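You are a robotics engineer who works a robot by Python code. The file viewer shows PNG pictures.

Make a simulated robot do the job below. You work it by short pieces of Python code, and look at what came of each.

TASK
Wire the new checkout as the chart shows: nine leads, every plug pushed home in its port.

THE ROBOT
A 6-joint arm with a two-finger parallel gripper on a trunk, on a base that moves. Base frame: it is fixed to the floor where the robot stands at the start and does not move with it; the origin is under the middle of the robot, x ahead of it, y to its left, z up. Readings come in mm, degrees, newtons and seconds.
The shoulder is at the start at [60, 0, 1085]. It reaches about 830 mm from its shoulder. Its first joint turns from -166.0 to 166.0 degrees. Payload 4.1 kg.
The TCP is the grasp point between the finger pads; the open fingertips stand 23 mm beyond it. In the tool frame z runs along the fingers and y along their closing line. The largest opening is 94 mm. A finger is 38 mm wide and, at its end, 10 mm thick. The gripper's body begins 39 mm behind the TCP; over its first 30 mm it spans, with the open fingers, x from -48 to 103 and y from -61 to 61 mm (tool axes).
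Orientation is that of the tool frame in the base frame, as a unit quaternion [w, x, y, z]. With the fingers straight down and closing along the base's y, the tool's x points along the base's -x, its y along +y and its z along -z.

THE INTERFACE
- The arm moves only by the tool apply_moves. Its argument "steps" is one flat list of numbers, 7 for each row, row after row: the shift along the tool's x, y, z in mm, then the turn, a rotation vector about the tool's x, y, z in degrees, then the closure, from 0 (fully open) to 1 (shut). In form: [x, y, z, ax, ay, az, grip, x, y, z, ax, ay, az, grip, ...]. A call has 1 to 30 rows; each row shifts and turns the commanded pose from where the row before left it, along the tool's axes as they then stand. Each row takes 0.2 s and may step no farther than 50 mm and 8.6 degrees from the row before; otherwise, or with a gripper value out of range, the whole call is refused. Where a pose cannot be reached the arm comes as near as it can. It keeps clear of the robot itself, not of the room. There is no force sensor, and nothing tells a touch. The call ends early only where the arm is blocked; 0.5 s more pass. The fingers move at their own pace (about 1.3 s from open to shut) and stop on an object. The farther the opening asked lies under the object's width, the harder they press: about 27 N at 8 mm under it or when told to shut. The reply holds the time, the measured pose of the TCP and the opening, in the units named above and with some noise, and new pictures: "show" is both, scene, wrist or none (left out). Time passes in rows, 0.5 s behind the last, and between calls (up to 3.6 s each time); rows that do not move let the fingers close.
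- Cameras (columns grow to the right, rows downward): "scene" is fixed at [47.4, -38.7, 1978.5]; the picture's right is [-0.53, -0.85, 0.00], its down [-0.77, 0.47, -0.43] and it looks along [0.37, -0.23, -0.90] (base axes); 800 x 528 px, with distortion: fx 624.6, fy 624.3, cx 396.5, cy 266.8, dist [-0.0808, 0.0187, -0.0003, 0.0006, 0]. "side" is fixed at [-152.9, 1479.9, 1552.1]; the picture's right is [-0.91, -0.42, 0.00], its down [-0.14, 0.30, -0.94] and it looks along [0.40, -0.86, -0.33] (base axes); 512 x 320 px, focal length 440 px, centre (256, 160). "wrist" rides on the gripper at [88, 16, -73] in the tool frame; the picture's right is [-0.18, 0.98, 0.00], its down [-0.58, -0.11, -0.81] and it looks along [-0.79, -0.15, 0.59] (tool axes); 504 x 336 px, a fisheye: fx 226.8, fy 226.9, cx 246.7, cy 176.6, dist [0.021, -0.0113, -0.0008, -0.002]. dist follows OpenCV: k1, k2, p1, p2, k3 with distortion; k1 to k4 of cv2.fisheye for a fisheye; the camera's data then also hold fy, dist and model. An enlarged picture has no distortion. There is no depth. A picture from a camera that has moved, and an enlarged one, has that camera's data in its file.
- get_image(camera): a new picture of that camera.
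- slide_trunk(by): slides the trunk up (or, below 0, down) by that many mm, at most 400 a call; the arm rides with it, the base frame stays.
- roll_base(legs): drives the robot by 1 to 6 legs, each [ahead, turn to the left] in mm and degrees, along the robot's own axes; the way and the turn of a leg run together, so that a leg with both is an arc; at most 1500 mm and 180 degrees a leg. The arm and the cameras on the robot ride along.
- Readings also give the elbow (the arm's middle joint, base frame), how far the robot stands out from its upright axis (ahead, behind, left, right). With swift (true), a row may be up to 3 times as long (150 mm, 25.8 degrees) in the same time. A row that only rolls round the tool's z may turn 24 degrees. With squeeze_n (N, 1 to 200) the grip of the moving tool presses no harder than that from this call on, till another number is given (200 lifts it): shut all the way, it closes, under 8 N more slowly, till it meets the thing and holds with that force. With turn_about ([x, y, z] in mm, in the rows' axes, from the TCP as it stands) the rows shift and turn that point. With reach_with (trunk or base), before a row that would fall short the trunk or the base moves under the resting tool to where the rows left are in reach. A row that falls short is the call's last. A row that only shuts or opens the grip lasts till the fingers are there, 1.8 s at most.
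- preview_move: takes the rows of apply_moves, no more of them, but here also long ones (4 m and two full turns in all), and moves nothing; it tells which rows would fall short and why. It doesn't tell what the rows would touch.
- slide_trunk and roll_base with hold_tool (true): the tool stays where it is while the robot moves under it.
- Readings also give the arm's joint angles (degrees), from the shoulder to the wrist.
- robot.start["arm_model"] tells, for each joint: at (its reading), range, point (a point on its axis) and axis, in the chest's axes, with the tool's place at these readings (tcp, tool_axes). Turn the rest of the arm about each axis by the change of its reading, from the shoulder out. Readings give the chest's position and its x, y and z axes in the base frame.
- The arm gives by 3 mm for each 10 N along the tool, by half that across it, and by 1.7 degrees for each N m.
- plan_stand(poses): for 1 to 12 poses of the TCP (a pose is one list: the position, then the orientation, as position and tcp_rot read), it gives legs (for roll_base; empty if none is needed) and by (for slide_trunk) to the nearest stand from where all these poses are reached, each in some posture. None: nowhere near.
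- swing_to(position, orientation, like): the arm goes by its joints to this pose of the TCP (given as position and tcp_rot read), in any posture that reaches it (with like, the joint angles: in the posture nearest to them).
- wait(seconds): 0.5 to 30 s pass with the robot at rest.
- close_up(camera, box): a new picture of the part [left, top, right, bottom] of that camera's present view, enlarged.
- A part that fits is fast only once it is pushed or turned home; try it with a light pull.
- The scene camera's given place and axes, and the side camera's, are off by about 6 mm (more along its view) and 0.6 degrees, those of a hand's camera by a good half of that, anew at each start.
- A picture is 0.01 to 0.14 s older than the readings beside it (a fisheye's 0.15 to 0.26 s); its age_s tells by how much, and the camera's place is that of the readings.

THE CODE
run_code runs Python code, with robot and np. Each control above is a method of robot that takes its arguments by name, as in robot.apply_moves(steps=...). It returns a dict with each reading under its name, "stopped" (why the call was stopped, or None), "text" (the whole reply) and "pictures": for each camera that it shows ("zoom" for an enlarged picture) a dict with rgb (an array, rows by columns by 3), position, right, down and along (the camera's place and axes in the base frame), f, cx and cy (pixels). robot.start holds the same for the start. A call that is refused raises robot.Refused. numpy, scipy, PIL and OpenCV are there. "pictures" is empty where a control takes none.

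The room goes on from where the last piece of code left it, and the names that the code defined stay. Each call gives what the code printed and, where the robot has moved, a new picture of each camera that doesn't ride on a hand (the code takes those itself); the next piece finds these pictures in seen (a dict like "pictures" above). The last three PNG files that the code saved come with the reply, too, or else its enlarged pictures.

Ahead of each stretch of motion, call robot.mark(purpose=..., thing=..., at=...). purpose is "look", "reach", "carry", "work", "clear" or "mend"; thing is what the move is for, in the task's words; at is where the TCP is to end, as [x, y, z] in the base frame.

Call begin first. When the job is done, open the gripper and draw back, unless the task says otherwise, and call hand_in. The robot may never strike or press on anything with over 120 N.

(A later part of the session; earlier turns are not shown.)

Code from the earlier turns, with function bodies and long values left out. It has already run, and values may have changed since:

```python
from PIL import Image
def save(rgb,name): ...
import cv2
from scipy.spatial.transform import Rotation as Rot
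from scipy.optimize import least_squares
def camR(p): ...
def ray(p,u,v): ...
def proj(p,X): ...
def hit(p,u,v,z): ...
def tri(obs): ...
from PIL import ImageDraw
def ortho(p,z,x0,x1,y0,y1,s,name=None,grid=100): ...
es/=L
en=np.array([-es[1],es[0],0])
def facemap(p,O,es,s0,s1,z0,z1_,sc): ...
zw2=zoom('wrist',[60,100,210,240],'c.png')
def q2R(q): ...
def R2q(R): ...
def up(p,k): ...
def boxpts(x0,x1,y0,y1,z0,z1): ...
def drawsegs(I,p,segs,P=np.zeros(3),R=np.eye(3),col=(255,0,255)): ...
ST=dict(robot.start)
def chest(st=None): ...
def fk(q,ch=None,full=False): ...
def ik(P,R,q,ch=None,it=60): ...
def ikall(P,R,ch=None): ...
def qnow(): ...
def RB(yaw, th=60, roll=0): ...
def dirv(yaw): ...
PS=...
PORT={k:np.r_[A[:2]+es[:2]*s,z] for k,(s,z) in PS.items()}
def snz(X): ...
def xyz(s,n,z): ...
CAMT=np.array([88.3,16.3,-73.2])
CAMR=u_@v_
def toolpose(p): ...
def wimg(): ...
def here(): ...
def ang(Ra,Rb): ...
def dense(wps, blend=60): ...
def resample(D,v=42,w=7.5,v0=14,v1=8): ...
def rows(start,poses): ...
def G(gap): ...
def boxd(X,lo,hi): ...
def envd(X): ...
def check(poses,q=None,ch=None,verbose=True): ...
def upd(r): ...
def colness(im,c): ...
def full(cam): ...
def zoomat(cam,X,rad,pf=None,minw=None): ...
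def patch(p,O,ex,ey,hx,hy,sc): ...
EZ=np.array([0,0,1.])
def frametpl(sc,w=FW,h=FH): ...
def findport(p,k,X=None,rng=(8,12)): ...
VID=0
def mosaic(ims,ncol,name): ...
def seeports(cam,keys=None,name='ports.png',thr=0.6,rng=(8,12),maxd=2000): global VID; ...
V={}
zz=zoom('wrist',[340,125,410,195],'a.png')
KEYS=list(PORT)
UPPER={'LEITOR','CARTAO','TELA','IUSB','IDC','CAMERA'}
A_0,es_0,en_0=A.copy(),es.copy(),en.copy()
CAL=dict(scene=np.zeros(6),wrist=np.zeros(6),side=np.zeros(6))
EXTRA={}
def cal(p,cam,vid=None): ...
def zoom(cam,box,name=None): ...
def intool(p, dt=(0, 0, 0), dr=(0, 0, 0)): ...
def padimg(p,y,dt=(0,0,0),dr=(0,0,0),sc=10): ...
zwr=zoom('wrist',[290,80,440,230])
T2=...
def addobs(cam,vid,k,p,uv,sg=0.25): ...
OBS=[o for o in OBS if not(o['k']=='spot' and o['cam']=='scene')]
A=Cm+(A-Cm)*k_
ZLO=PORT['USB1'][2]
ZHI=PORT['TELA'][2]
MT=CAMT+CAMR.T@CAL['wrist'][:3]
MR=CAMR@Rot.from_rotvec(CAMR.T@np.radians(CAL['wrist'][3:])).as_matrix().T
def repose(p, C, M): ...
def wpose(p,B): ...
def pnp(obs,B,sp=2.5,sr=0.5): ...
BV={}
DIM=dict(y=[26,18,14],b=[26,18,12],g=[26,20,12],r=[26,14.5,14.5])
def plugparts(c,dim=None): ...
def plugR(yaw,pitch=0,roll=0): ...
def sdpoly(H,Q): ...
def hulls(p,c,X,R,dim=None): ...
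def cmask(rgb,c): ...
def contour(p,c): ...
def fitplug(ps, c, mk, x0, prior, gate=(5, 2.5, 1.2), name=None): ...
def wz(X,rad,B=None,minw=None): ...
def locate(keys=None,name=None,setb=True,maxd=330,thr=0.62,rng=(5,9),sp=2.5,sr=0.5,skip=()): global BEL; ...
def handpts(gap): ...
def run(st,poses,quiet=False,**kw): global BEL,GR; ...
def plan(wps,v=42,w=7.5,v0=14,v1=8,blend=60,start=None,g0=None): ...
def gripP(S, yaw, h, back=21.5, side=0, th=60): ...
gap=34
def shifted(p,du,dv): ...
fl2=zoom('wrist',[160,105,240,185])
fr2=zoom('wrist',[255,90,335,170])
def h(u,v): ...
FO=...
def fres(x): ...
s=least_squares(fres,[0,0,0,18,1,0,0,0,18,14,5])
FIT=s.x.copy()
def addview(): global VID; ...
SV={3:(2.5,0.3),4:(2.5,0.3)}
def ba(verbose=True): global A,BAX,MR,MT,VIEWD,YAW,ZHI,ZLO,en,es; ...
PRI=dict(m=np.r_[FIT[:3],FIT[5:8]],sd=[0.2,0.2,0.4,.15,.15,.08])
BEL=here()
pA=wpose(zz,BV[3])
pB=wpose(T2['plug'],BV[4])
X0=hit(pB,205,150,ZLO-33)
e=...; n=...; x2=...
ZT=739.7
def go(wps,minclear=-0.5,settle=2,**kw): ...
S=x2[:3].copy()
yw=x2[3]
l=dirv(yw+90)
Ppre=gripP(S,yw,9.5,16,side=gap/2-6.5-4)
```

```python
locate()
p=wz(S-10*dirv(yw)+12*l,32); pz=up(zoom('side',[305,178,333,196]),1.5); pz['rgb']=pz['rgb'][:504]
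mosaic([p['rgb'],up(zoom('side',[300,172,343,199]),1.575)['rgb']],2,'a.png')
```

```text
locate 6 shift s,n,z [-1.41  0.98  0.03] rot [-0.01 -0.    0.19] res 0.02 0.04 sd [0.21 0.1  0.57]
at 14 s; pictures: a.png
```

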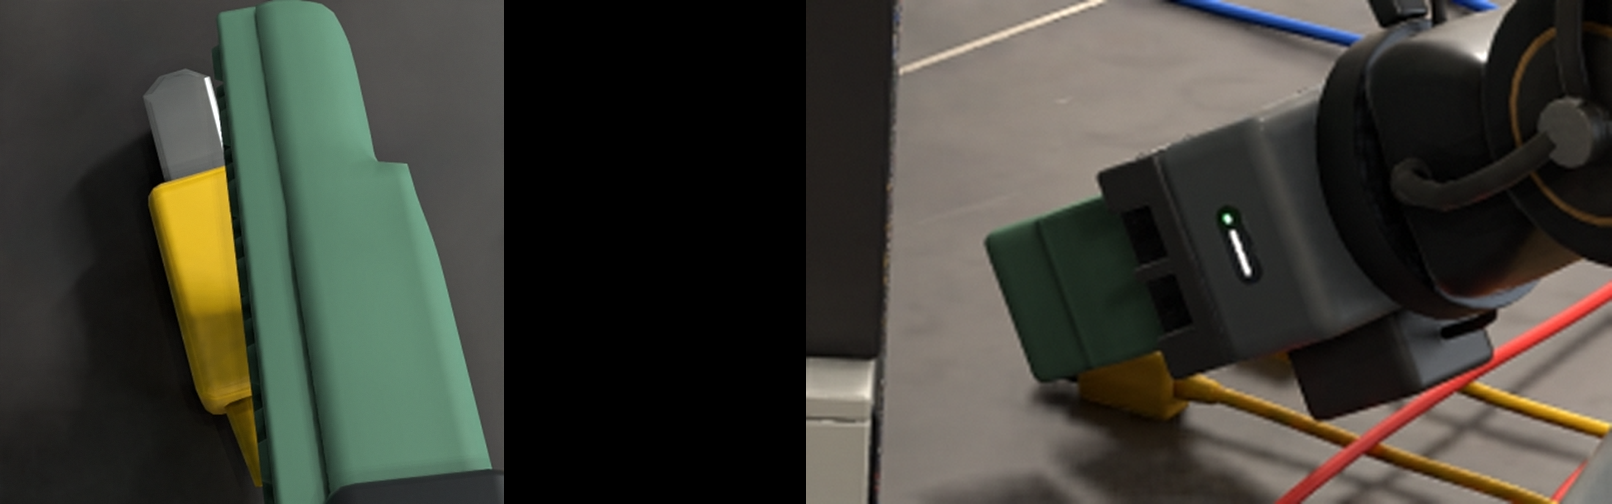

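```python
def zrest(c,roll):
    L_,w,t=DIM[c]; a=np.radians(roll); return w/2 if c=='r' else abs(np.sin(a))*(w/2-1.3)+abs(np.cos(a))*(t/2-1.3)+1.3
for r0 in (0,45,90,135):
    X0=hit(p,215,172,ZT+15)
    x,e,n,ims=fitplug([p],'y',lambda x:(np.r_[x[:2],ZT+zrest('y',r0)],plugR(x[2],0,r0),None),np.r_[X0[:2],-14],[9,9,9]); print(r0,x,e,n)
    globals()['im%d'%r0]=ims[0]
mosaic([im0,im45,im90,im135],4,'a.png')
for uv in[(150,110),(222,130),(165,180),(184,70)]: print(hit(p,*uv,ZT+14))
```

```text
0 [ 392.3  -333.34  -14.48] 0.20000032505486184 203
45 [ 390.28 -334.41  -14.48] 0.3887556713951346 203
90 [ 391.57 -331.25  -14.67] 0.14336629981753252 213
135 [ 391.15 -334.59  -14.63] 0.4092222980940467 201
[ 401.49 -329.93  753.7 ]
[ 395.09 -335.88  753.7 ]
[ 393.27 -327.48  753.7 ]
[ 403.64 -335.57  753.7 ]
at 14 s; pictures: none, as the robot has not moved
```

```python
x,e,n,ims=fitplug([p],'y',lambda x:(np.r_[x[:2],ZT+8.5],plugR(x[2],0,90),None),np.r_[391.5,-331.2,-14.6],[9,9,9])
S=np.r_[x[:2],ZT+8.5]; yw=x[2]
Pg=gripP(S,yw,1.0,21.0)
robot.mark(purpose='reach',thing='front yellow LAN lead, first plug',at=list(Pg))
go([(Pg+[0,0,18],RB(yw),G(30),9),(Pg,RB(yw),G(26))],v=10,v0=7,v1=3,settle=0)
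r=run(BEL,[(BEL[0],BEL[1],1.0)]*2)
locate()
def inhand(c,St,Rt,name='a.png',free=(2,1,1.0,4,4,0.01),rad=30):
    # plug pose in the tool frame, from the hand camera
    B=(np.zeros(3),np.eye(3)); pf=wpose(wimg(),B); p=wpose(zoomat('wrist',St+Rt@[-10,0,0],rad,pf),B)
    Lv=RB(0).T   # level axes (forward, left, up) in the tool frame
    mk=lambda x:(St+Lv@x[:3],Lv@plugR(x[3],x[4],x[5])@Lv.T@Rt,None)
    x,e,n,ims=fitplug([p],c,mk,np.zeros(6),free,gate=(3,1.5,0.8),name=name); X,R,_=mk(x)
    print('in hand: fwd,left,up,yaw,pitch,roll',x,'err %.2f'%e,n); return X,R,p
St=BEL[1].T@(S-BEL[0]); Rt=RB(0).T@plugR(0,0,90); St[1]=0
St,Rt,ph=inhand('y',St,Rt); print(RB(0)@St)
save(up(zoom('side',[300,172,343,199]),2)['rgb'],'b.png')
```

```text
rows 5 clear {'table': (1.0, 4, 0), 'rack': (27.6, 0, 9), 'chart': (299.4, 0, 9)} ikerr 0.0 margin [102.  55.  24.  23.  53. 170.] maxstep [3. 1. 2. 7. 1. 1.] end [ 62.  63. 118. 133.  61.  -1.]
aim [ 361.17 -323.29  768.65] cam [-0.33 -1.37  0.09] read [ 0.93 -1.81  1.35] fk [ 1.26 -0.74  1.34] rot 0.32 gap 26.8 q [ 61.7  62.6 118.5 133.8  60.9  -1.1] t 15.3 trunk 75.0
aim [ 361.17 -323.29  768.65] cam [-0.35 -1.46 -0.01] read [ 0.93 -1.81  1.25] fk [ 1.   -0.25  0.59] rot 0.32 gap 12.2 q [ 61.7  62.7 118.5 133.8  60.9  -1.1] t 16.4 trunk 75.0
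locate 6 shift s,n,z [ 0.95 -0.45  0.17] rot [-0.05 -0.03 -0.2 ] res 0.03 0.07 sd [0.32 0.13 0.69]
in hand: fwd,left,up,yaw,pitch,roll [ 1.26 -0.07  0.72  1.42 11.06  0.  ] err 0.22 211
[ 32.53  -0.07 -19.92]
at 16 s; pictures: scene, side, a.png, b.png
```

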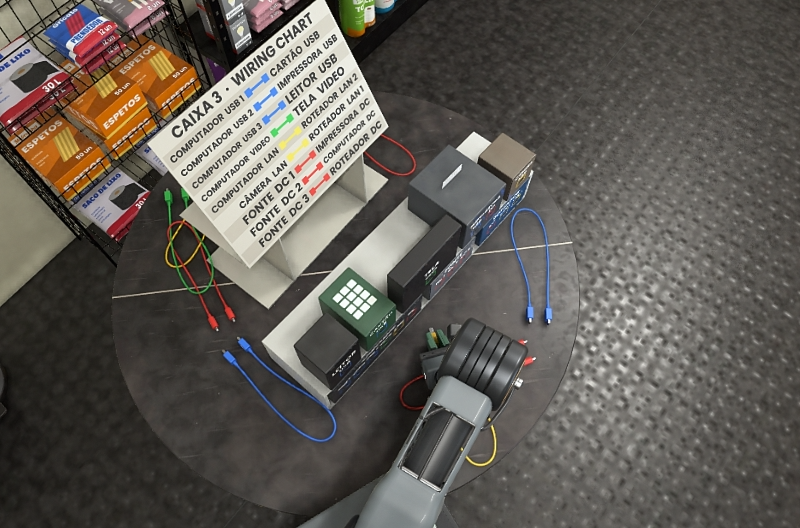

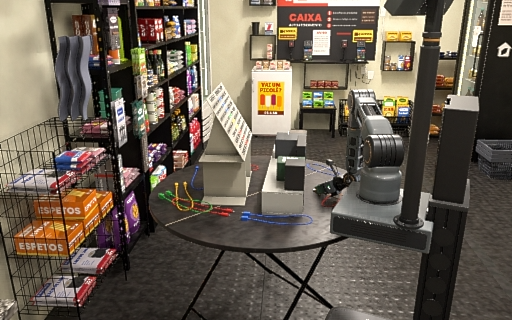

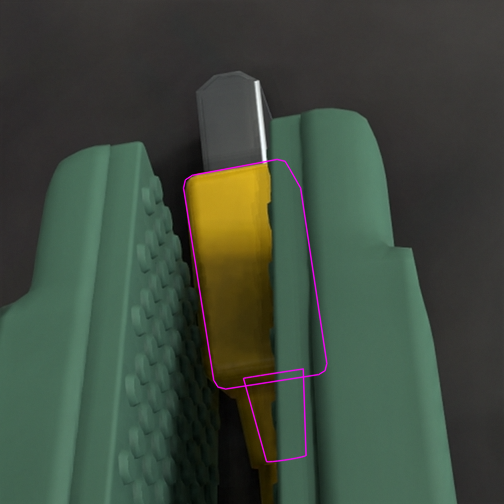

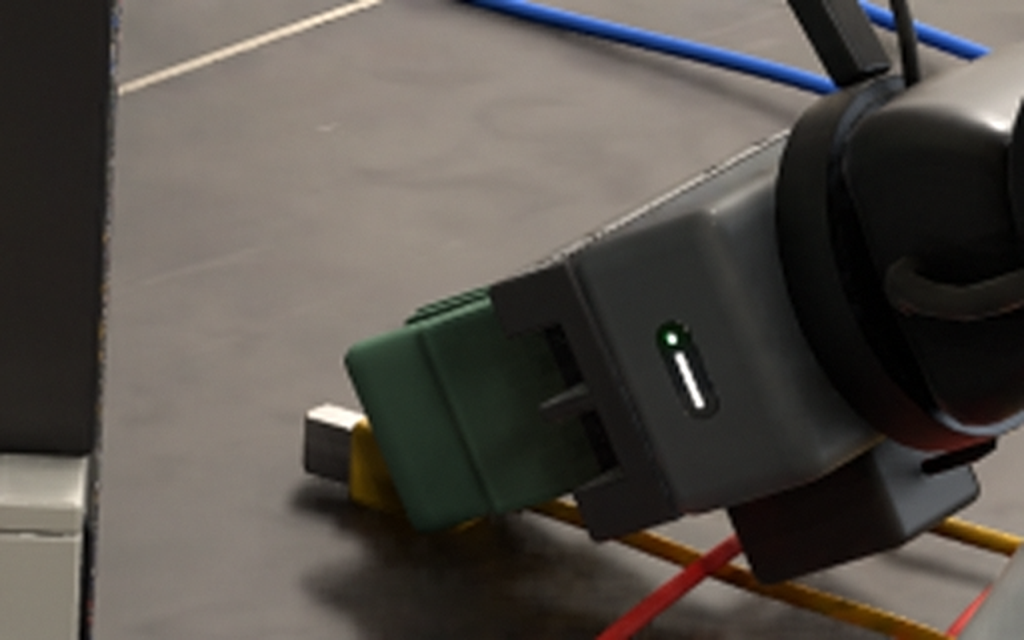

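```python
def fingerhulls(p,B,gap):
    out=[]
    for y0,y1 in((gap/2-0.3,gap/2+11),):
        pts=np.array([(x,y,z) for x in(-18.5,18.5) for y in(y0,y1) for z in(-40,23)])
        uv=proj(p,B[0]+pts@B[1].T); out.append(uv[cv2.convexHull(uv.astype(np.float32),returnPoints=False)[:,0]])
    return out
_contour=contour
def contour(p,c):
    Q=_contour(p,c)
    for H in p.get('hide',[]): Q=Q[sdpoly(H,Q)>3]
    return Q
def wz(X,rad,B=None,minw=None):
    B=B or BEL; pf=wpose(wimg(),B); p=zoomat('wrist',X,rad,pf,minw)
    if p is None: return None
    p=wpose(p,B); p['hide']=fingerhulls(p,B,ST['finger_gap']); return p
def inhand(c,St,Rt,name='a.png',free=(2,1,0.7,3,1.5,0.01),rad=30):
    p=wz(St+Rt@[-10,0,0],rad,(np.zeros(3),np.eye(3))); Lv=RB(0).T
    mk=lambda x:(St+Lv@x[:3],Lv@plugR(x[3],x[4],x[5])@Lv.T@Rt,None)
    x,e,n,ims=fitplug([p],c,mk,np.zeros(6),free,gate=(3,1.5,0.8),name=name); X,R,_=mk(x)
    print('in hand: fwd,left,up,yaw,pitch,roll',x,'err %.2f'%e,n,'shoulder',RB(0)@X); return X,R,p
St=BEL[1].T@(S-BEL[0]); Rt=RB(0).T@plugR(0,0,90); St[1]=0
St,Rt,ph=inhand('y',St,Rt,free=(2,1,1,3,3,0.01))
def byplug(S,Rp,g=1.0,*b):
    R=Rp@Rt.T; return (np.array(S,float)-R@St,R,g,*b)
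Sset=xyz(212,-58,ZT+12.5)
W=[byplug(S+[-2,8,26],plugR(-12,-3,100),1.0,14),byplug(Sset+[0,0,14],plugR(-2,-12,138),1.0,12),byplug(Sset,plugR(0,-16,152))]
st,poses=plan(W,v=25,w=8); check(poses)
H=handpts(13); X=poses[-1][0]+H[:,:3]@poses[-1][1].T; print(np.c_[H,X[:,2]-ZT-H[:,3]][np.argsort(X[:,2]-H[:,3])[:8]])
```

```text
in hand: fwd,left,up,yaw,pitch,roll [ 1.29 -0.3   0.13 -1.41  9.91  0.  ] err 0.30 195 shoulder [ 32.56  -0.3  -20.51]
rows 10 clear {'table': (1.0, 9, 38), 'rack': (44.7, 1, 9), 'chart': (311.7, 2, 52)} ikerr 0.0 margin [96. 49. 28. 36. 46. 74.] maxstep [ 1.  5.  4. 13.  8. 15.] end [68. 69. 92. 62. 69. 98.]
[[-30.    53.   -42.     0.     1.04]
 [-19.    17.5   23.     0.     2.07]
 [  0.    17.5   23.     0.     5.48]
 [ 19.    17.5   23.     0.     8.9 ]
 [-19.     7.5   23.     0.    10.64]
 [ 30.    53.   -42.     0.    11.83]
 [-30.    53.   -65.     0.    12.14]
 [-19.    22.5  -10.     0.    13.71]]
at 16 s; pictures: a.png
```

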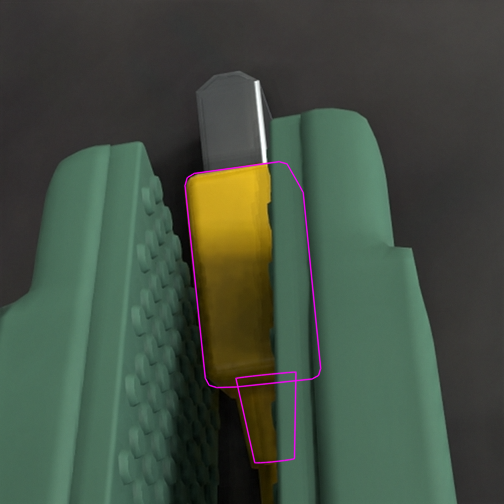

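```python
im=np.clip(ph['rgb'].astype(float)*1.8,0,255).astype(np.uint8)
St0=BEL[1].T@(S-BEL[0]); St0[1]=0; Rt0=RB(0).T@plugR(0,0,90)
im=cv2.resize(im,None,fx=2,fy=2,interpolation=cv2.INTER_CUBIC)
for q in contour(ph,'y'): cv2.circle(im,(int(q[0]*2),int(q[1]*2)),1,(255,0,0),-1)
for H in hulls(ph,'y',St0+RB(0).T@[1.2,0,0],Rt0): cv2.polylines(im,[np.round(H*32).astype(np.int32)],True,(255,0,255),1,cv2.LINE_AA,4)
for H in ph['hide']: cv2.polylines(im,[np.round(H*32).astype(np.int32)],True,(0,255,255),1,cv2.LINE_AA,4)
save(im[100:1008,200:800],'a.png')
```

```text
at 16 s; pictures: a.png
```

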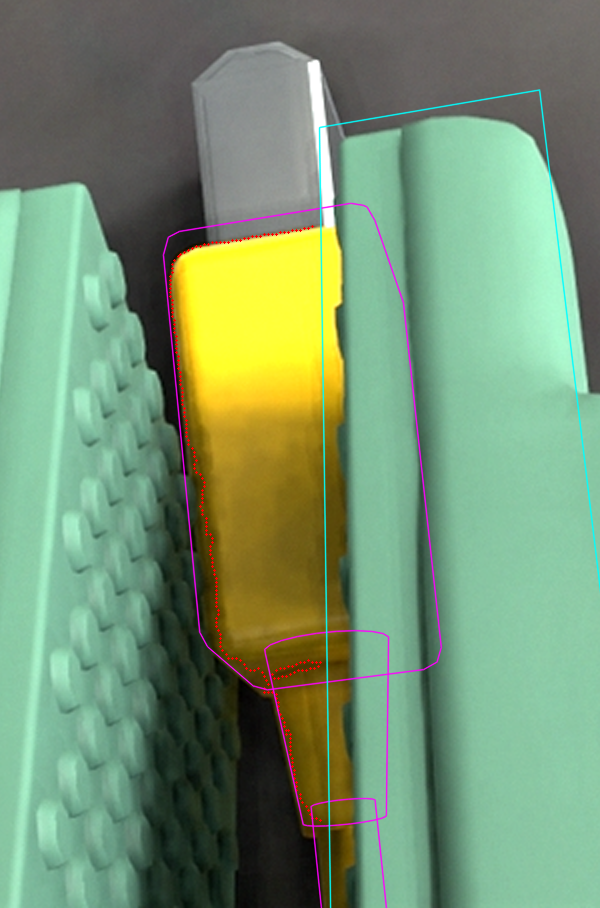

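```python
def cmask(rgb,c):
    h=cv2.cvtColor(cv2.GaussianBlur(rgb,(0,0),0.9),cv2.COLOR_RGB2HSV).astype(int); H,S,Vv=h[...,0],h[...,1],h[...,2]
    m={'y':(H>14)&(H<38)&(S>105),'b':(H>100)&(H<122)&(S>125),'r':((H<8)|(H>172))&(S>115),'g':(H>52)&(H<76)&(S>150)}[c]
    return (m&(Vv>14)).astype(np.uint8)
St,Rt,ph=inhand('y',St0,Rt0,name=None,free=(2,1,0.5,2,0.5,0.01))
Sset=xyz(212,-58,ZT+13.5)
W=[byplug(S+[-2,8,26],plugR(-12,-3,100),1.0,14),byplug(Sset+[0,0,14],plugR(-2,-12,138),1.0,12),byplug(Sset,plugR(0,-14,152))]
robot.mark(purpose='carry',thing='roll the yellow plug over and lay it flat before COMPUTADOR LAN',at=list(W[-1][0]))
go(W,v=25,w=8,minclear=-1.5)
save(up(wimg(),2)['rgb'],'a.png'); save(up(zoom('side',[295,160,360,201]),2)['rgb'],'b.png')
```

```text
in hand: fwd,left,up,yaw,pitch,roll [ 0.49  0.04 -0.83 -0.17  0.05  0.  ] err 0.18 212 shoulder [ 31.76   0.04 -21.48]
rows 10 clear {'table': (-4.5, 9, 38), 'rack': (46.9, 0, 9), 'chart': (313.3, 1, 9)} ikerr 0.0 margin [94. 50. 28. 37. 48. 86.] maxstep [ 1.  3.  4.  9.  3. 11.] end [70. 68. 99. 75. 67. 86.]
Traceback (most recent call last):
  File "code39", line 10, in <module>
    go(W,v=25,w=8,minclear=-1.5)
    ~~^^^^^^^^^^^^^^^^^^^^^^^^^^
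  File "code33", line 7, in go
    assert min(v[0] for v in worst.values())>minclear, 'clearance'
           ^^^^^^^^^^^^^^^^^^^^^^^^^^^^^^^^^^^^^^^^^^
AssertionError: clearance
at 16 s; pictures: 417_zoom.png
```

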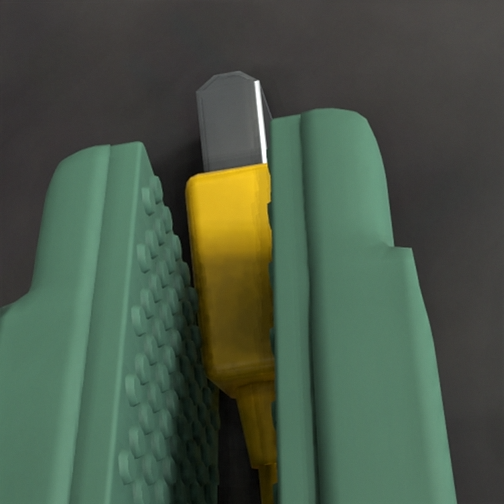

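```python
def handpts(gap):
    h=gap/2; pts=[]
    for sy in(-1,1):
        for x in(-19,0,19):
            pts+=[(x,sy*h,23,0),(x,sy*(h+10),23,0),(x,sy*(h+14),0,0),(x,sy*(h+14),-39,0)]
        for x in(-28,28):
            for z in(-39,-65,-95): pts+=[(x,sy*51,z,0),(x,sy*26,z,0)]
        pts+=[(-48,sy*22,-55,0),(-48,sy*22,-90,0)]
    pts+=[(93,17,-75,20),(62,16,-90,10),(0,0,-110,40),(0,0,-145,42),(0,0,-177,50)]
    return np.array(pts,float)
St[1]=0
Sset=xyz(212,-58,ZT+12.5)
W=[byplug(S+[-2,8,26],plugR(-12,-5,100),1.0,14),byplug(Sset+[0,0,14],plugR(-2,-20,138),1.0,12),byplug(Sset,plugR(0,-25,150))]
robot.mark(purpose='carry',thing='roll the yellow plug over and lay it flat before COMPUTADOR LAN',at=list(W[-1][0]))
go(W,v=25,w=8)
save(up(wimg(),2)['rgb'],'a.png'); save(up(zoom('side',[295,160,360,201]),2)['rgb'],'b.png')
```

```text
rows 10 clear {'table': (10.7, 9, 27), 'rack': (47.0, 0, 9), 'chart': (312.9, 1, 9)} ikerr 0.0 margin [97. 55. 28. 37. 57. 76.] maxstep [ 1.  4.  3.  9.  4. 12.] end [ 67.  63. 101.  70.  58.  96.]
aim [ 346.51 -310.55  775.28] cam [-0.91  1.14  1.29] read [-0.11 -0.65  2.22] fk [0.36 0.77 0.63] rot 0.20 gap 12.2 q [ 66.8  62.8 101.2  69.8  57.9  95.5] t 19.2 trunk 75.0
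at 19 s; pictures: scene, side, a.png, b.png
```

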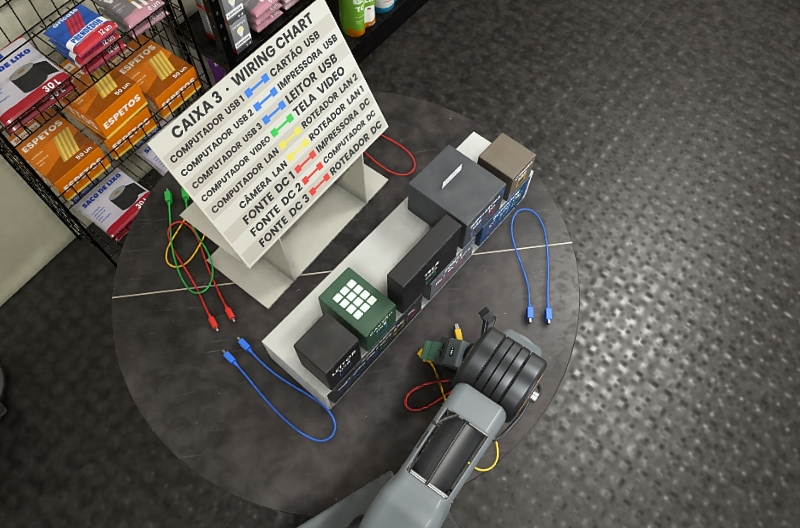

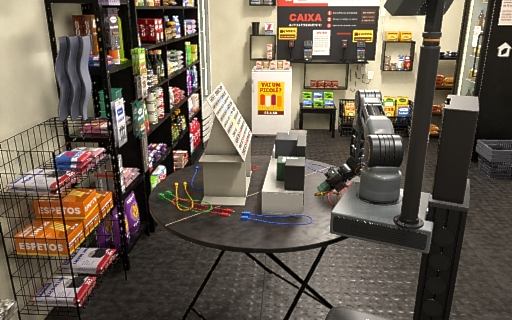

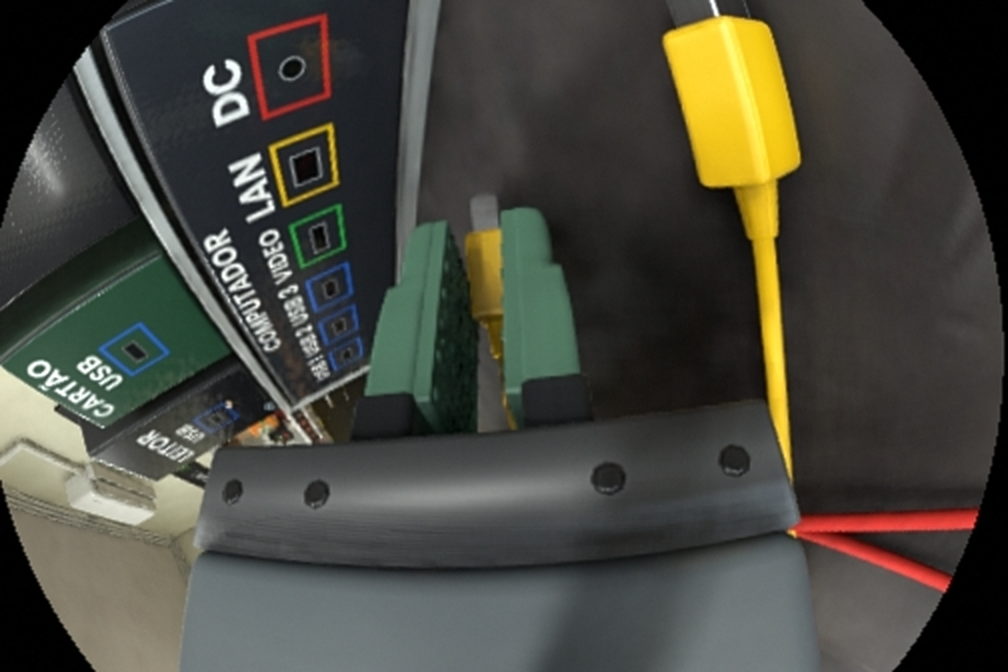

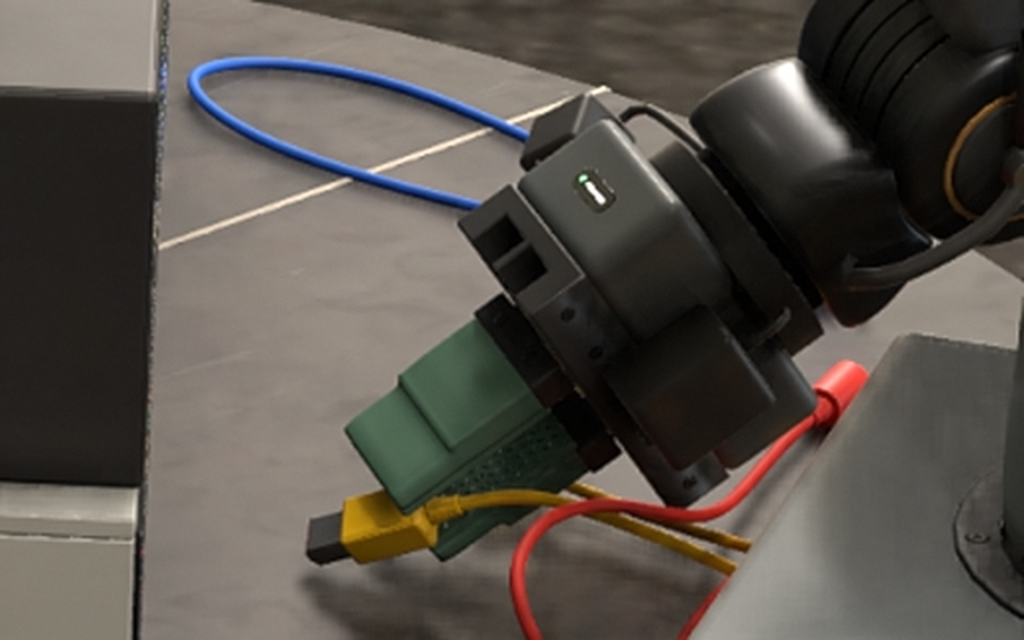

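```python
Pn=gripP(Sset,4,34,21.5)
robot.mark(purpose='clear',thing='let the yellow plug settle flat',at=list(Pn))
P,R=BEL
run(BEL,[(P,R,G(24))],quiet=True)
go([(P+R@[16,0,-10],R,G(28),8),(Pn+[0,-6,8],RB(4,58,15),G(32),15),(Pn,RB(4),G(32))],v=25,w=8,v0=8)
locate()
save(up(wimg(),2)['rgb'],'a.png'); save(up(zoom('side',[295,160,360,201]),2)['rgb'],'b.png')
```

```text
rows 11 clear {'table': (5.8, 0, 27), 'rack': (51.2, 0, 9), 'chart': (314.3, 6, 9)} ikerr 0.0 margin [95. 55. 26. 57. 56. 74.] maxstep [ 0.  2.  3.  6.  1. 11.] end [ 68.  57. 121. 107.  59.   2.]
aim [ 338.92 -294.11  801.65] cam [-0.22  0.21  0.87] read [0.78 1.21 0.85] fk [0.95 1.4  1.03] rot 0.17 gap 32.2 q [ 67.5  56.5 121.3 107.2  59.4   2.2] t 22.6 trunk 75.0
locate 6 shift s,n,z [-1.06 -0.3   0.46] rot [-0.21 -0.09  0.18] res 0.02 0.06 sd [0.25 0.15 0.77]
at 23 s; pictures: scene, side, a.png, b.png
```

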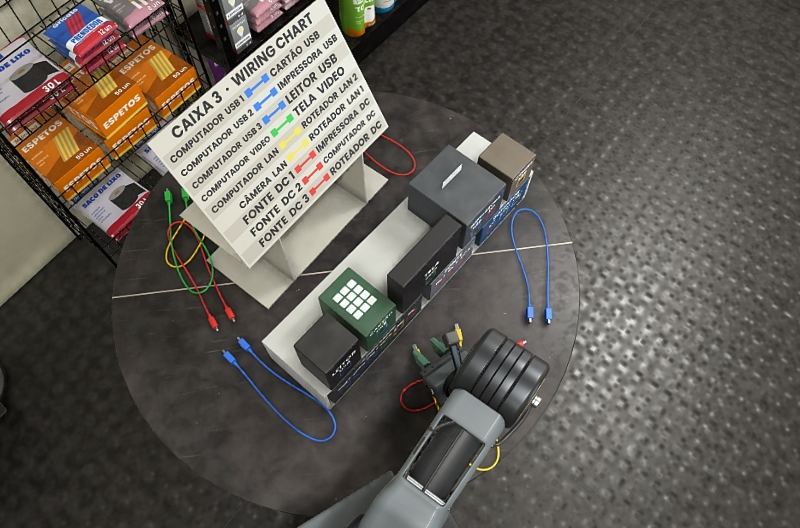

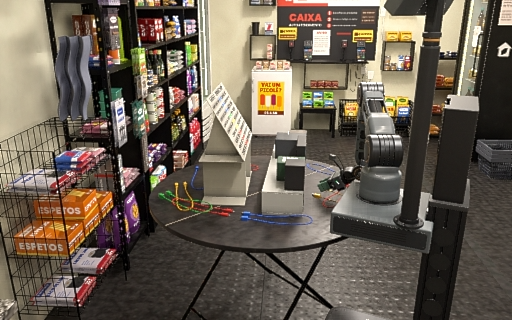

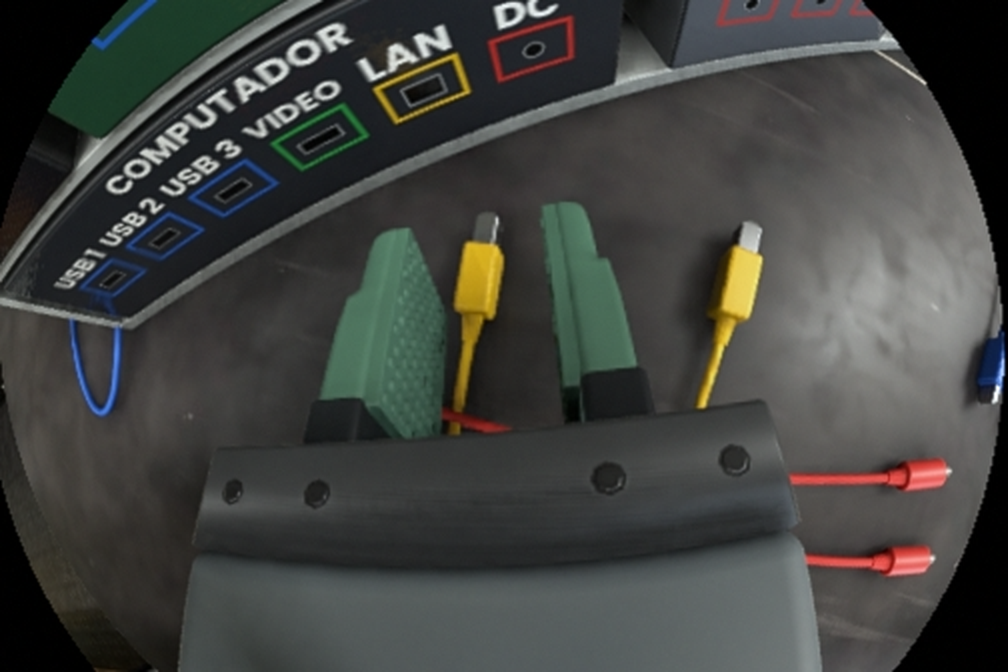

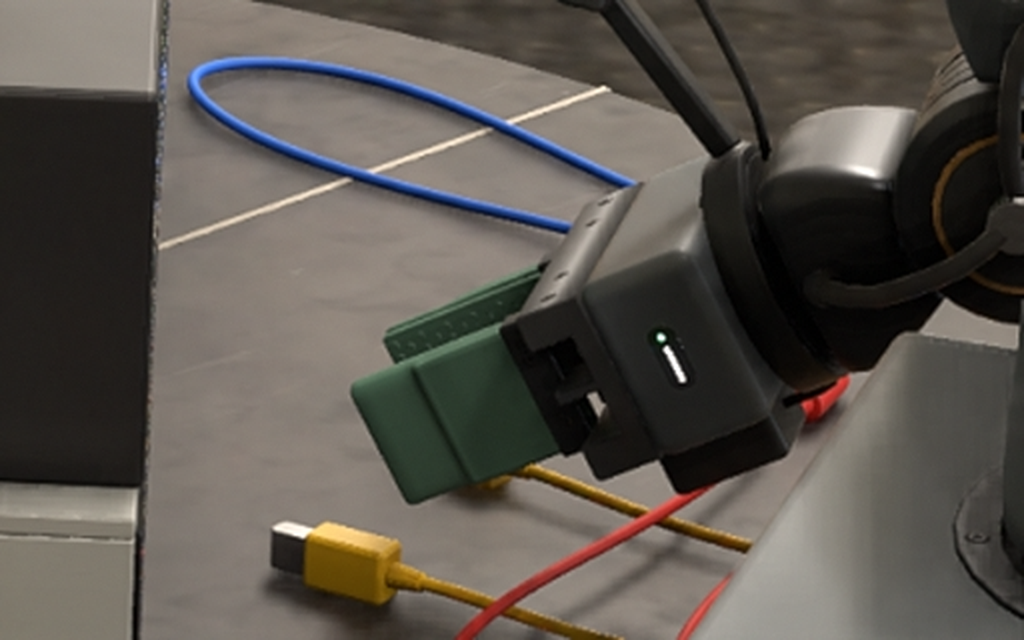

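```python
B0=(np.zeros(3),np.eye(3))
zl=wpose(zoom('wrist',[70,210,160,336]),B0); zr=wpose(zoom('wrist',[340,190,440,336]),B0)
mosaic([zl['rgb'],zr['rgb']],2,'a.png')
pt=up(wpose(wimg(),B0),2)
def sym(a,b):
    (o,d1),(o,d2)=ray(pt,*a),ray(pt,*b)
    s=least_squares(lambda x:np.r_[np.cross(np.array([x[0],-x[1],x[2]])-o,d1),np.cross(np.array([x[0],x[1],x[2]])-o,d2)],[26,47,-39]); return s.x,np.abs(s.fun).max()
print(sym((217,447),(763,401)),sym((200,548),(799,524)),sym((232,492),(734,460)),sym((190,570),(806,548)),sym((180,660),(820,660)))
ps=cal(zoom('scene',[400,310,560,430]),'scene'); ps=up(ps,1.5); I=Image.fromarray(ps['rgb'])
drawsegs(I,ps,boxpts(-26.5,26.5,-47,47,-95,-39),*BEL); I.save('b.png')
```

```text
(array([ 25.86,  46.09, -40.32]), np.float64(0.2094254129383586)) (array([ 22.46,  47.94, -58.8 ]), np.float64(0.004494526204002369)) (array([ 26.4 ,  38.83, -49.  ]), np.float64(0.011536309699302194)) (array([ 24.86,  46.96, -63.07]), np.float64(0.3551132243549109)) (array([ 24.41,  46.74, -78.93]), np.float64(0.7806727914276212))
at 23 s; pictures: a.png, b.png
```

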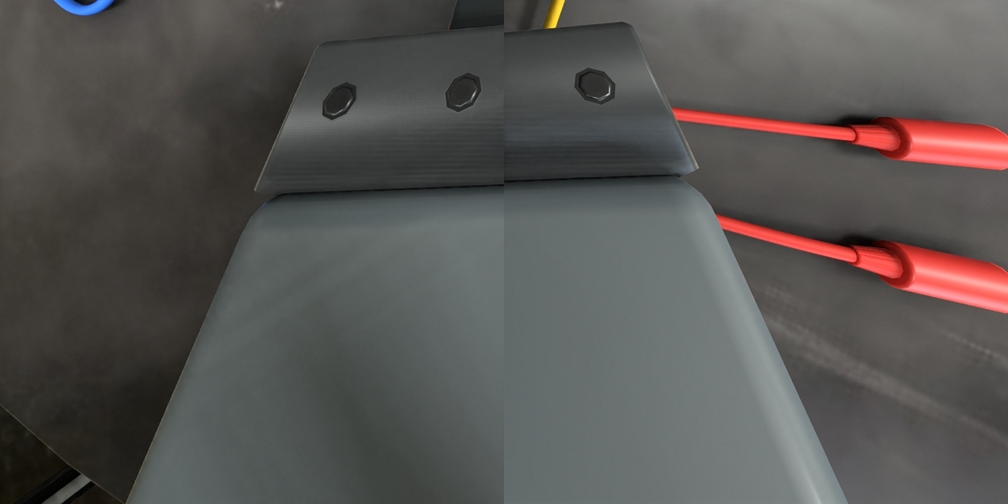

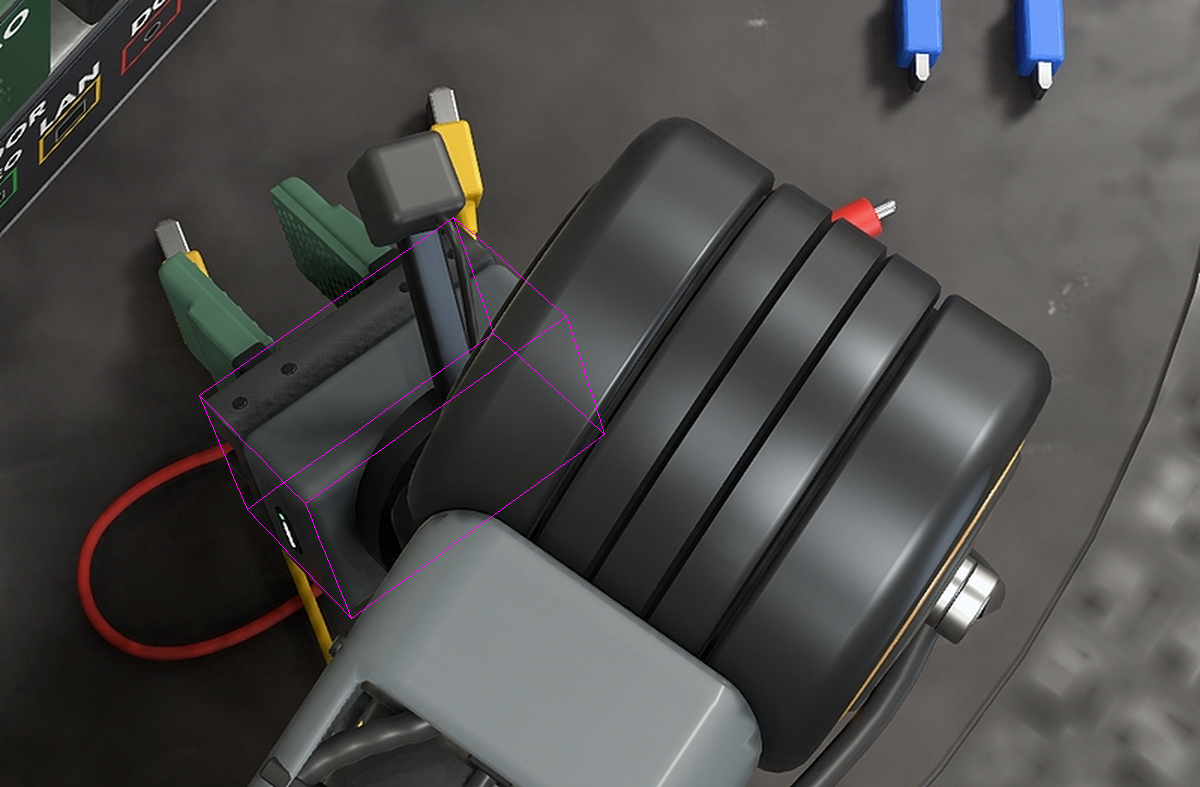

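```python
def handpts(gap):
    h=gap/2; pts=[]
    for sy in(-1,1):
        for x in(-19,0,19):
            pts+=[(x,sy*h,23,0),(x,sy*(h+10),23,0),(x,sy*(h+14),0,0),(x,sy*(h+14),-39,0)]
        for x in(-26.5,26.5):
            for z in(-39,-65,-95): pts+=[(x,sy*48,z,0),(x,sy*26,z,0)]
        pts+=[(-48,sy*22,-55,0),(-48,sy*22,-90,0)]
    pts+=[(93,17,-75,20),(62,16,-90,10),(0,0,-110,39),(0,0,-145,42),(0,0,-177,48)]
    return np.array(pts,float)
def tablefit(c,S0_,yaw0,rolls=(0,90),name='a.png',p=None,rad=30,gate=(8,4,2,1)):
    p=p or wz(np.r_[S0_[:2],ZT+8]-12*dirv(yaw0),rad); best=None
    for r0 in((0,) if c=='r' else rolls):
        z=ZT+zrest(c,r0)
        x,e,n,ims=fitplug([p],c,lambda x:(np.r_[x[:2],z],plugR(x[2],0,r0),None),np.r_[S0_[:2],yaw0],[15,15,25],gate=gate); print('roll',r0,x,'err %.2f'%e,n)
        if best is None or e<best[0]: best=(e,np.r_[x[:2],z],x[2],r0,ims[0])
    if name: save(best[4],name)
    return best[1],best[2],best[3]
pw=up(wpose(wimg(),BEL),2); a_,b_=hit(pw,484,243,ZT+17),hit(pw,474,317,ZT+12)
S,yw,ro=tablefit('y',a_,np.degrees(np.arctan2(*(a_-b_)[1::-1])))
def grip(c,S,yw,ro,back=21.0,h=1.0,thing='plug',th=60,open_=None):
    global St,Rt
    wd=DIM[c][2] if ro==90 else DIM[c][1]; g=open_ or wd+12
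    Pg=gripP(S,yw,h,back,th=th); R=RB(yw,th)
    robot.mark(purpose='reach',thing=thing,at=list(Pg))
    go([(Pg+[0,0,min(20,max(BEL[0][2]-Pg[2]-4,5))],R,G(g+3),10),(Pg,R,G(g))],v=12,v0=8,v1=3,settle=0)
    run(BEL,[(BEL[0],BEL[1],1.0)]*2)
    St=BEL[1].T@(S-BEL[0]); St[1]=0; Rt=RB(0,th).T@plugR(0,0,ro)
grip('y',S,yw,ro,thing='front yellow LAN lead, first plug')
St,Rt,ph=inhand('y',St,Rt,name='b.png',free=(2,1,0.5,2,0.5,0.01))
```

```text
roll 0 [ 379.3  -285.16  -13.48] err 0.30 308
roll 90 [ 378.42 -283.75  -11.2 ] err 0.12 418
rows 5 clear {'table': (1.0, 4, 0), 'rack': (38.6, 2, 9), 'chart': (308.8, 1, 9)} ikerr 0.0 margin [ 98.  55.  20.  31.  50. 165.] maxstep [ 3.  2.  3. 12.  3.  3.] end [ 61.  63. 125. 133.  65.  -7.]
aim [ 347.6  -277.64  768.65] cam [ 1.33 -0.66 -0.43] read [2.1  0.14 0.95] fk [2.3  0.8  0.27] rot 0.38 gap 25.3 q [ 60.7  62.3 125.3 133.4  64.7  -6.3] t 24.5 trunk 75.0
aim [ 347.6  -277.64  768.65] cam [ 1.34 -0.71 -0.34] read [2.1  0.14 1.05] fk [2.3  0.77 0.3 ] rot 0.37 gap 12.1 q [ 60.7  62.3 125.3 133.4  64.7  -6.3] t 25.3 trunk 75.0
in hand: fwd,left,up,yaw,pitch,roll [-0.7   0.03  0.   -0.36  2.79  0.  ] err 0.19 223 shoulder [ 30.72   0.03 -20.45]
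at 25 s; pictures: scene, side, a.png, b.png
```

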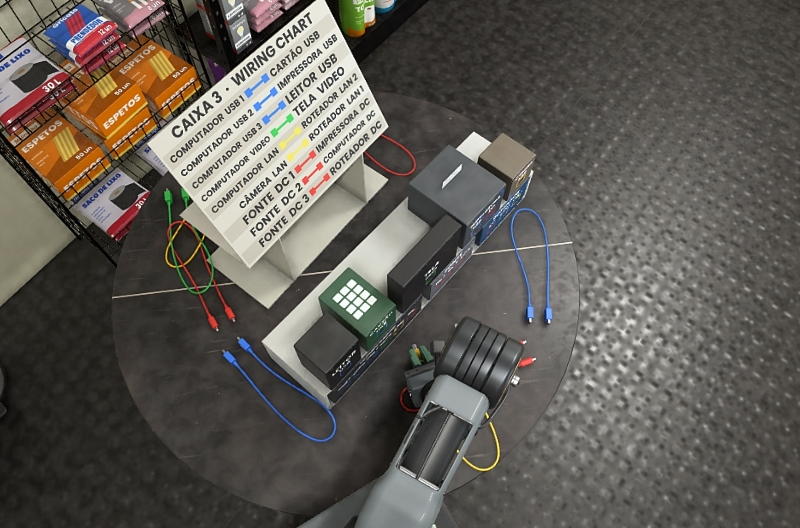

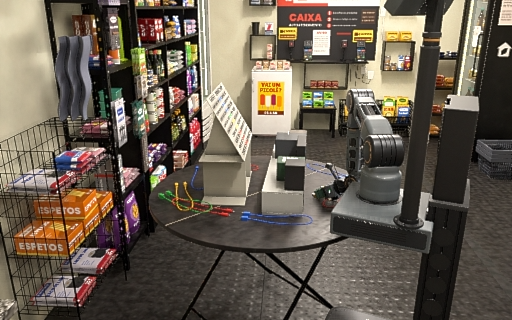

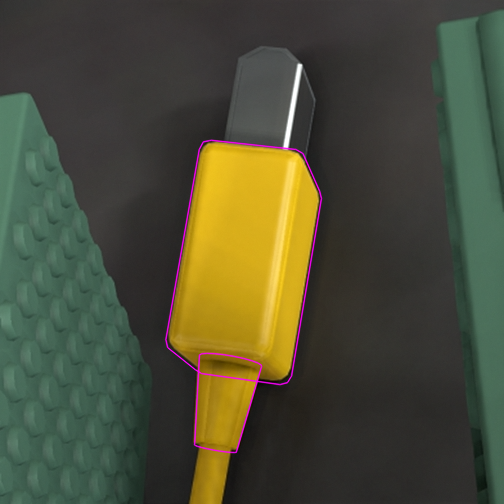

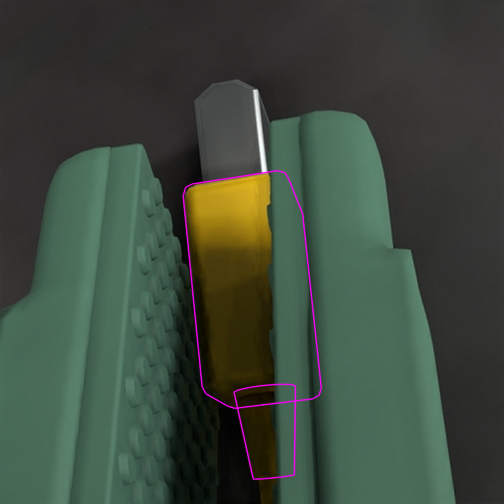

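```python
Rt=RB(0).T@plugR(0,0,90)
St,Rt_,ph=inhand('y',St,Rt,name=None,free=(2,0.3,0.3,0.01,0.01,0.01))
def atport(k,n,pitch=0,roll=0,ds=0,dz=0,dyaw=0):
    Rp=plugR(YAW+dyaw,pitch,roll); mid=PORT[k]+(n+5)*en+ds*es+dz*EZ
    return mid-5*Rp[:,0],Rp
W=[byplug(S+[-4,0,40],plugR(-4,-3,82),1.0,22),byplug(xyz(208,-42,ZLO+16),plugR(12,-5,35),1.0,25),byplug(*atport('LAN',-17,-3.5,2))]
robot.mark(purpose='carry',thing='yellow plug to COMPUTADOR LAN',at=list(W[-1][0]))
go(W,v=25,w=8,v1=4)
locate(name='c.png',rng=(7,7))
save(up(wimg(),2)['rgb'],'a.png'); save(up(zoom('side',[290,165,355,206]),2)['rgb'],'b.png')
```

```text
in hand: fwd,left,up,yaw,pitch,roll [-0.33 -0.02 -0.07  0.    0.    0.  ] err 0.20 220 shoulder [ 30.39   0.01 -20.52]
rows 14 clear {'table': (7.0, 13, 18), 'rack': (17.3, 13, 35), 'chart': (285.9, 13, 35)} ikerr 0.0 margin [102.  45.  16.  28.  20.  73.] maxstep [1. 5. 3. 2. 5. 9.] end [ 59.  73. 120. 134.  95. -99.]
aim [ 373.63 -265.83  791.89] cam [ 1.15 -2.68  0.52] read [-0.23 -0.77  1.81] fk [ 1.06 -0.14  0.  ] rot 0.13 gap 12.1 q [ 58.4  72.9 119.9 133.7  94.7 -99.2] t 28.6 trunk 75.0
locate 4 shift s,n,z [-0.18 -0.33 -0.14] rot [-0.04  0.08 -0.21] res 0.03 0.04 sd [0.18 0.15 0.15]
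at 29 s; pictures: scene, side, c.png, a.png, b.png
```

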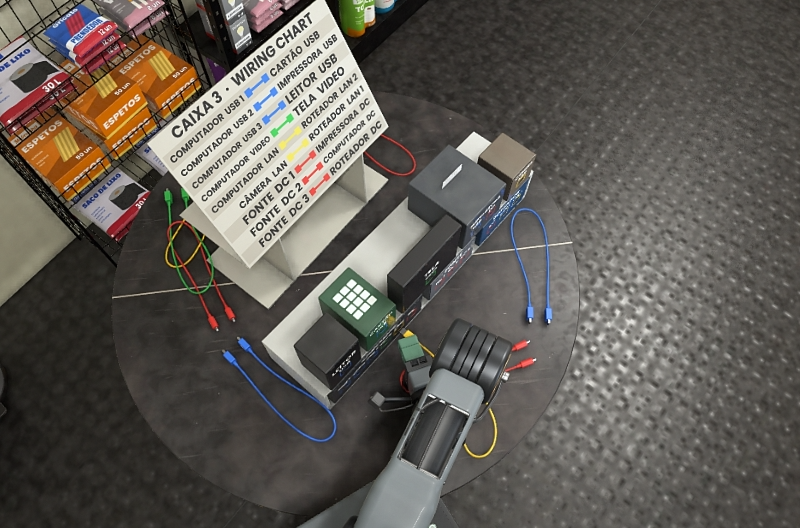

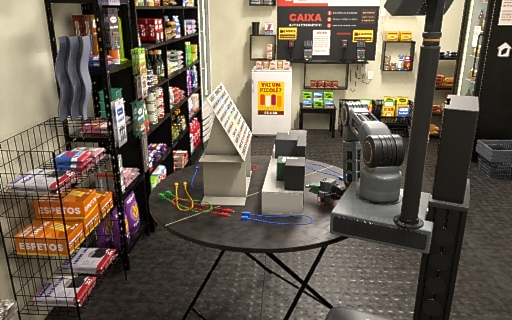

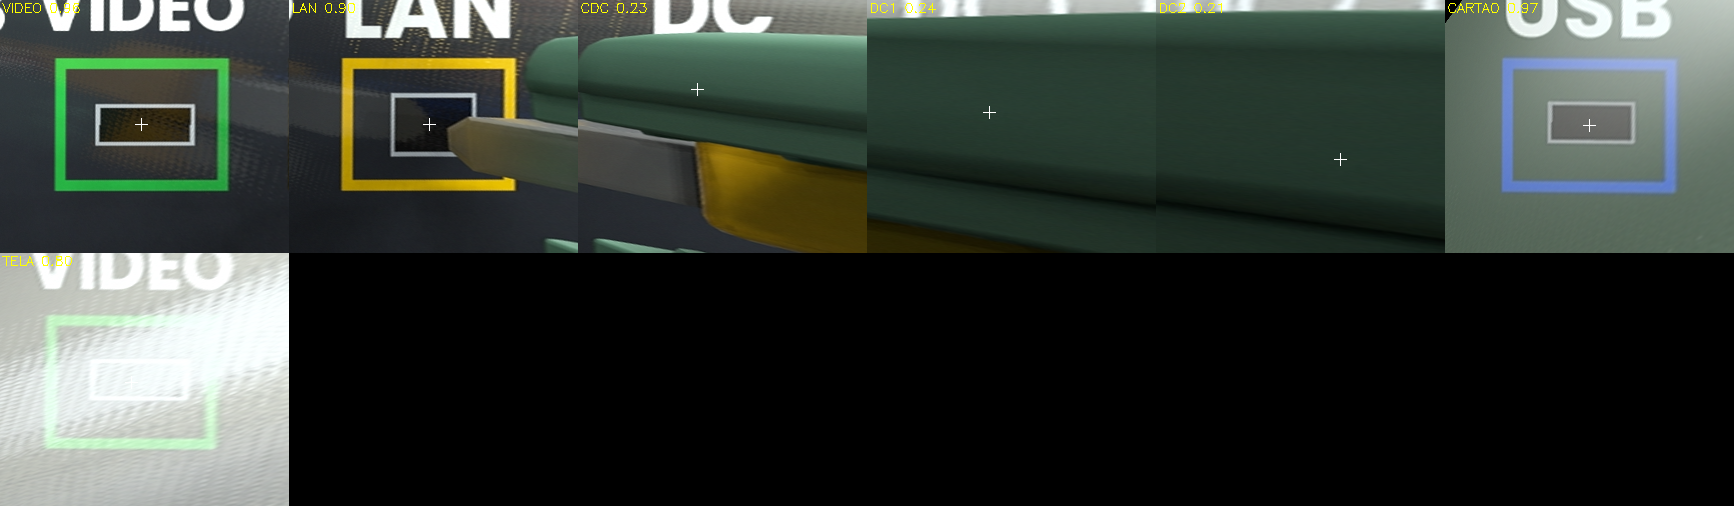

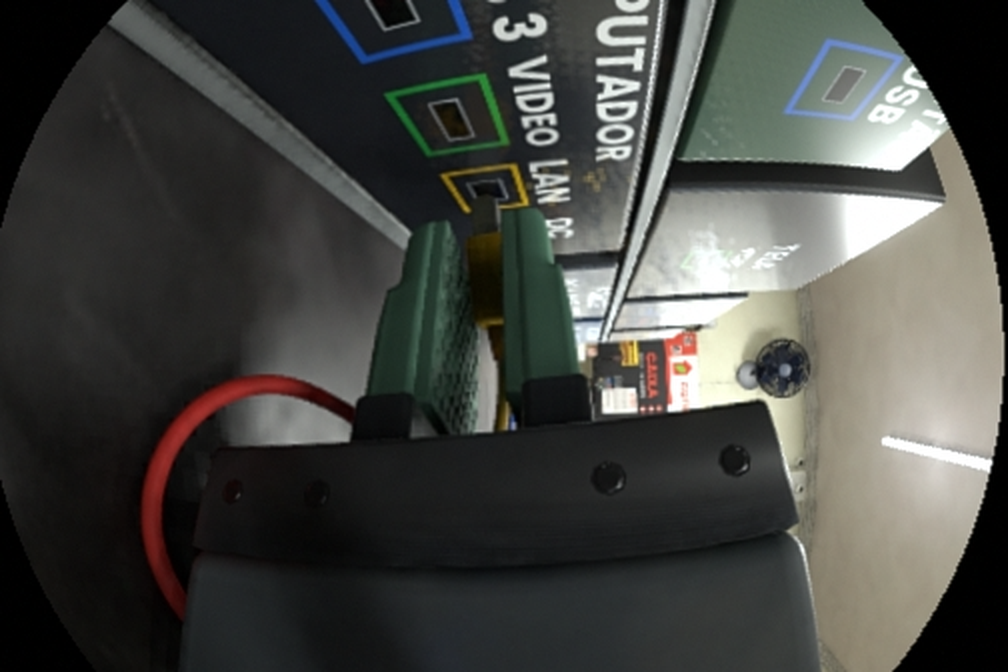

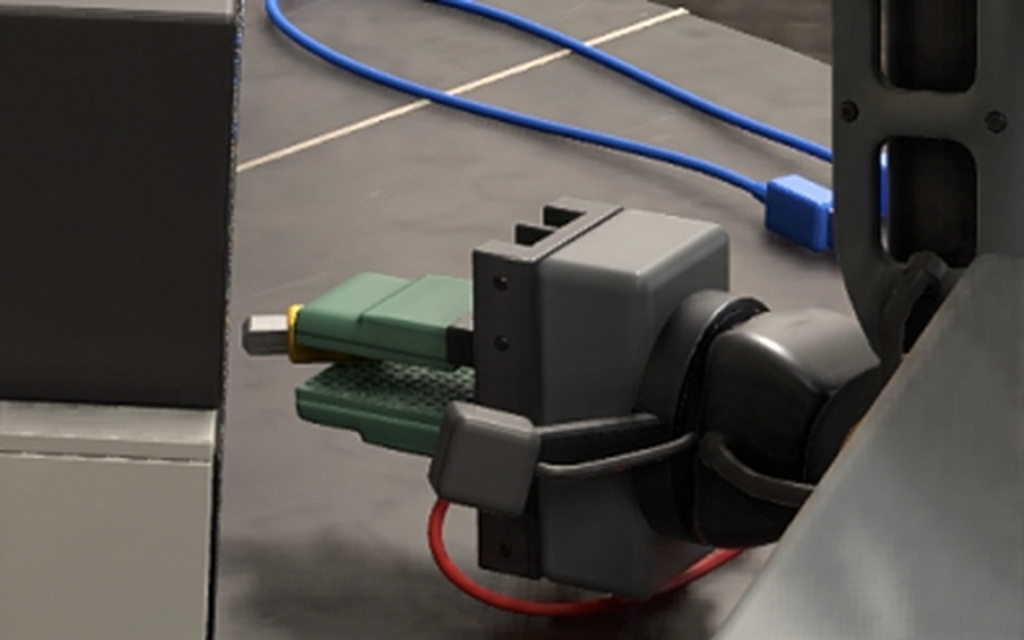

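```python
BLADE=dict(y=[10,12,8.5],b=[10,12,4.8],g=[10,14,4.8],r=[8,5,5])
def scenez(X,rad=45,keys=None):
    # enlarged scene picture, registered to the port frames that show in it
    pf=cal(full('scene'),'scene'); p=cal(zoomat('scene',X,rad,pf,minw=88),'scene'); d=[]
    for k in keys or KEYS:
        uv=proj(p,PORT[k])[0]
        if 50<uv[0]<p['rgb'].shape[1]-50 and 50<uv[1]<p['rgb'].shape[0]-50:
            Xf,sc,_=findport(p,k,rng=(6,14))
            if Xf is not None and sc>0.62: d.append(proj(p,Xf)[0]-uv)
    if d: p=shifted(p,*np.median(d,0))
    p['reg']=np.round(d,1); return p
def overlay(p,c,X,R,k=None,box=None,k_=2):
    p=up(p,k_); I=Image.fromarray(np.clip(255*(p['rgb']/255.)**0.7,0,255).astype(np.uint8)); d=ImageDraw.Draw(I); b=BLADE[c]
    for H in hulls(p,c,X,R)[:2]: d.polygon([tuple(h) for h in H],outline=(255,0,255))
    drawsegs(I,p,boxpts(0,b[0],-b[1]/2,b[1]/2,-b[2]/2,b[2]/2),X,R,(0,255,255))
    if k: drawsegs(I,p,[(PORT[k]-2*es,PORT[k]+2*es),(PORT[k]-2*EZ,PORT[k]+2*EZ),(PORT[k],PORT[k]-8*en)],col=(255,128,0))
    if box:
        c_=proj(p,X)[0]; I=I.crop((int(c_[0]-box),int(c_[1]-box),int(c_[0]+box),int(c_[1]+box)))
    return np.array(I)
def plugnow(): return BEL[0]+BEL[1]@St,BEL[1]@Rt
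def show(c,k,name='a.png'):
    X,R=plugnow(); pw=wz(X+R@[2,0,0],24); ps=scenez(X)
    a=overlay(pw,c,X,R,k,None,1.3); b=overlay(ps,c,X,R,k,327,5); mosaic([a,b],2,name)
    print('shoulder from port s,n,z',snz(X)-snz(PORT[k]),'scene reg',ps['reg'].tolist())
show('y','LAN')
```

```text
shoulder from port s,n,z [ -0.07 -17.4    0.12] scene reg [[0.5, 2.1], [0.6, 2.1], [0.6, 2.0], [1.0, 1.7], [0.7, 2.2]]
at 29 s; pictures: a.png
```

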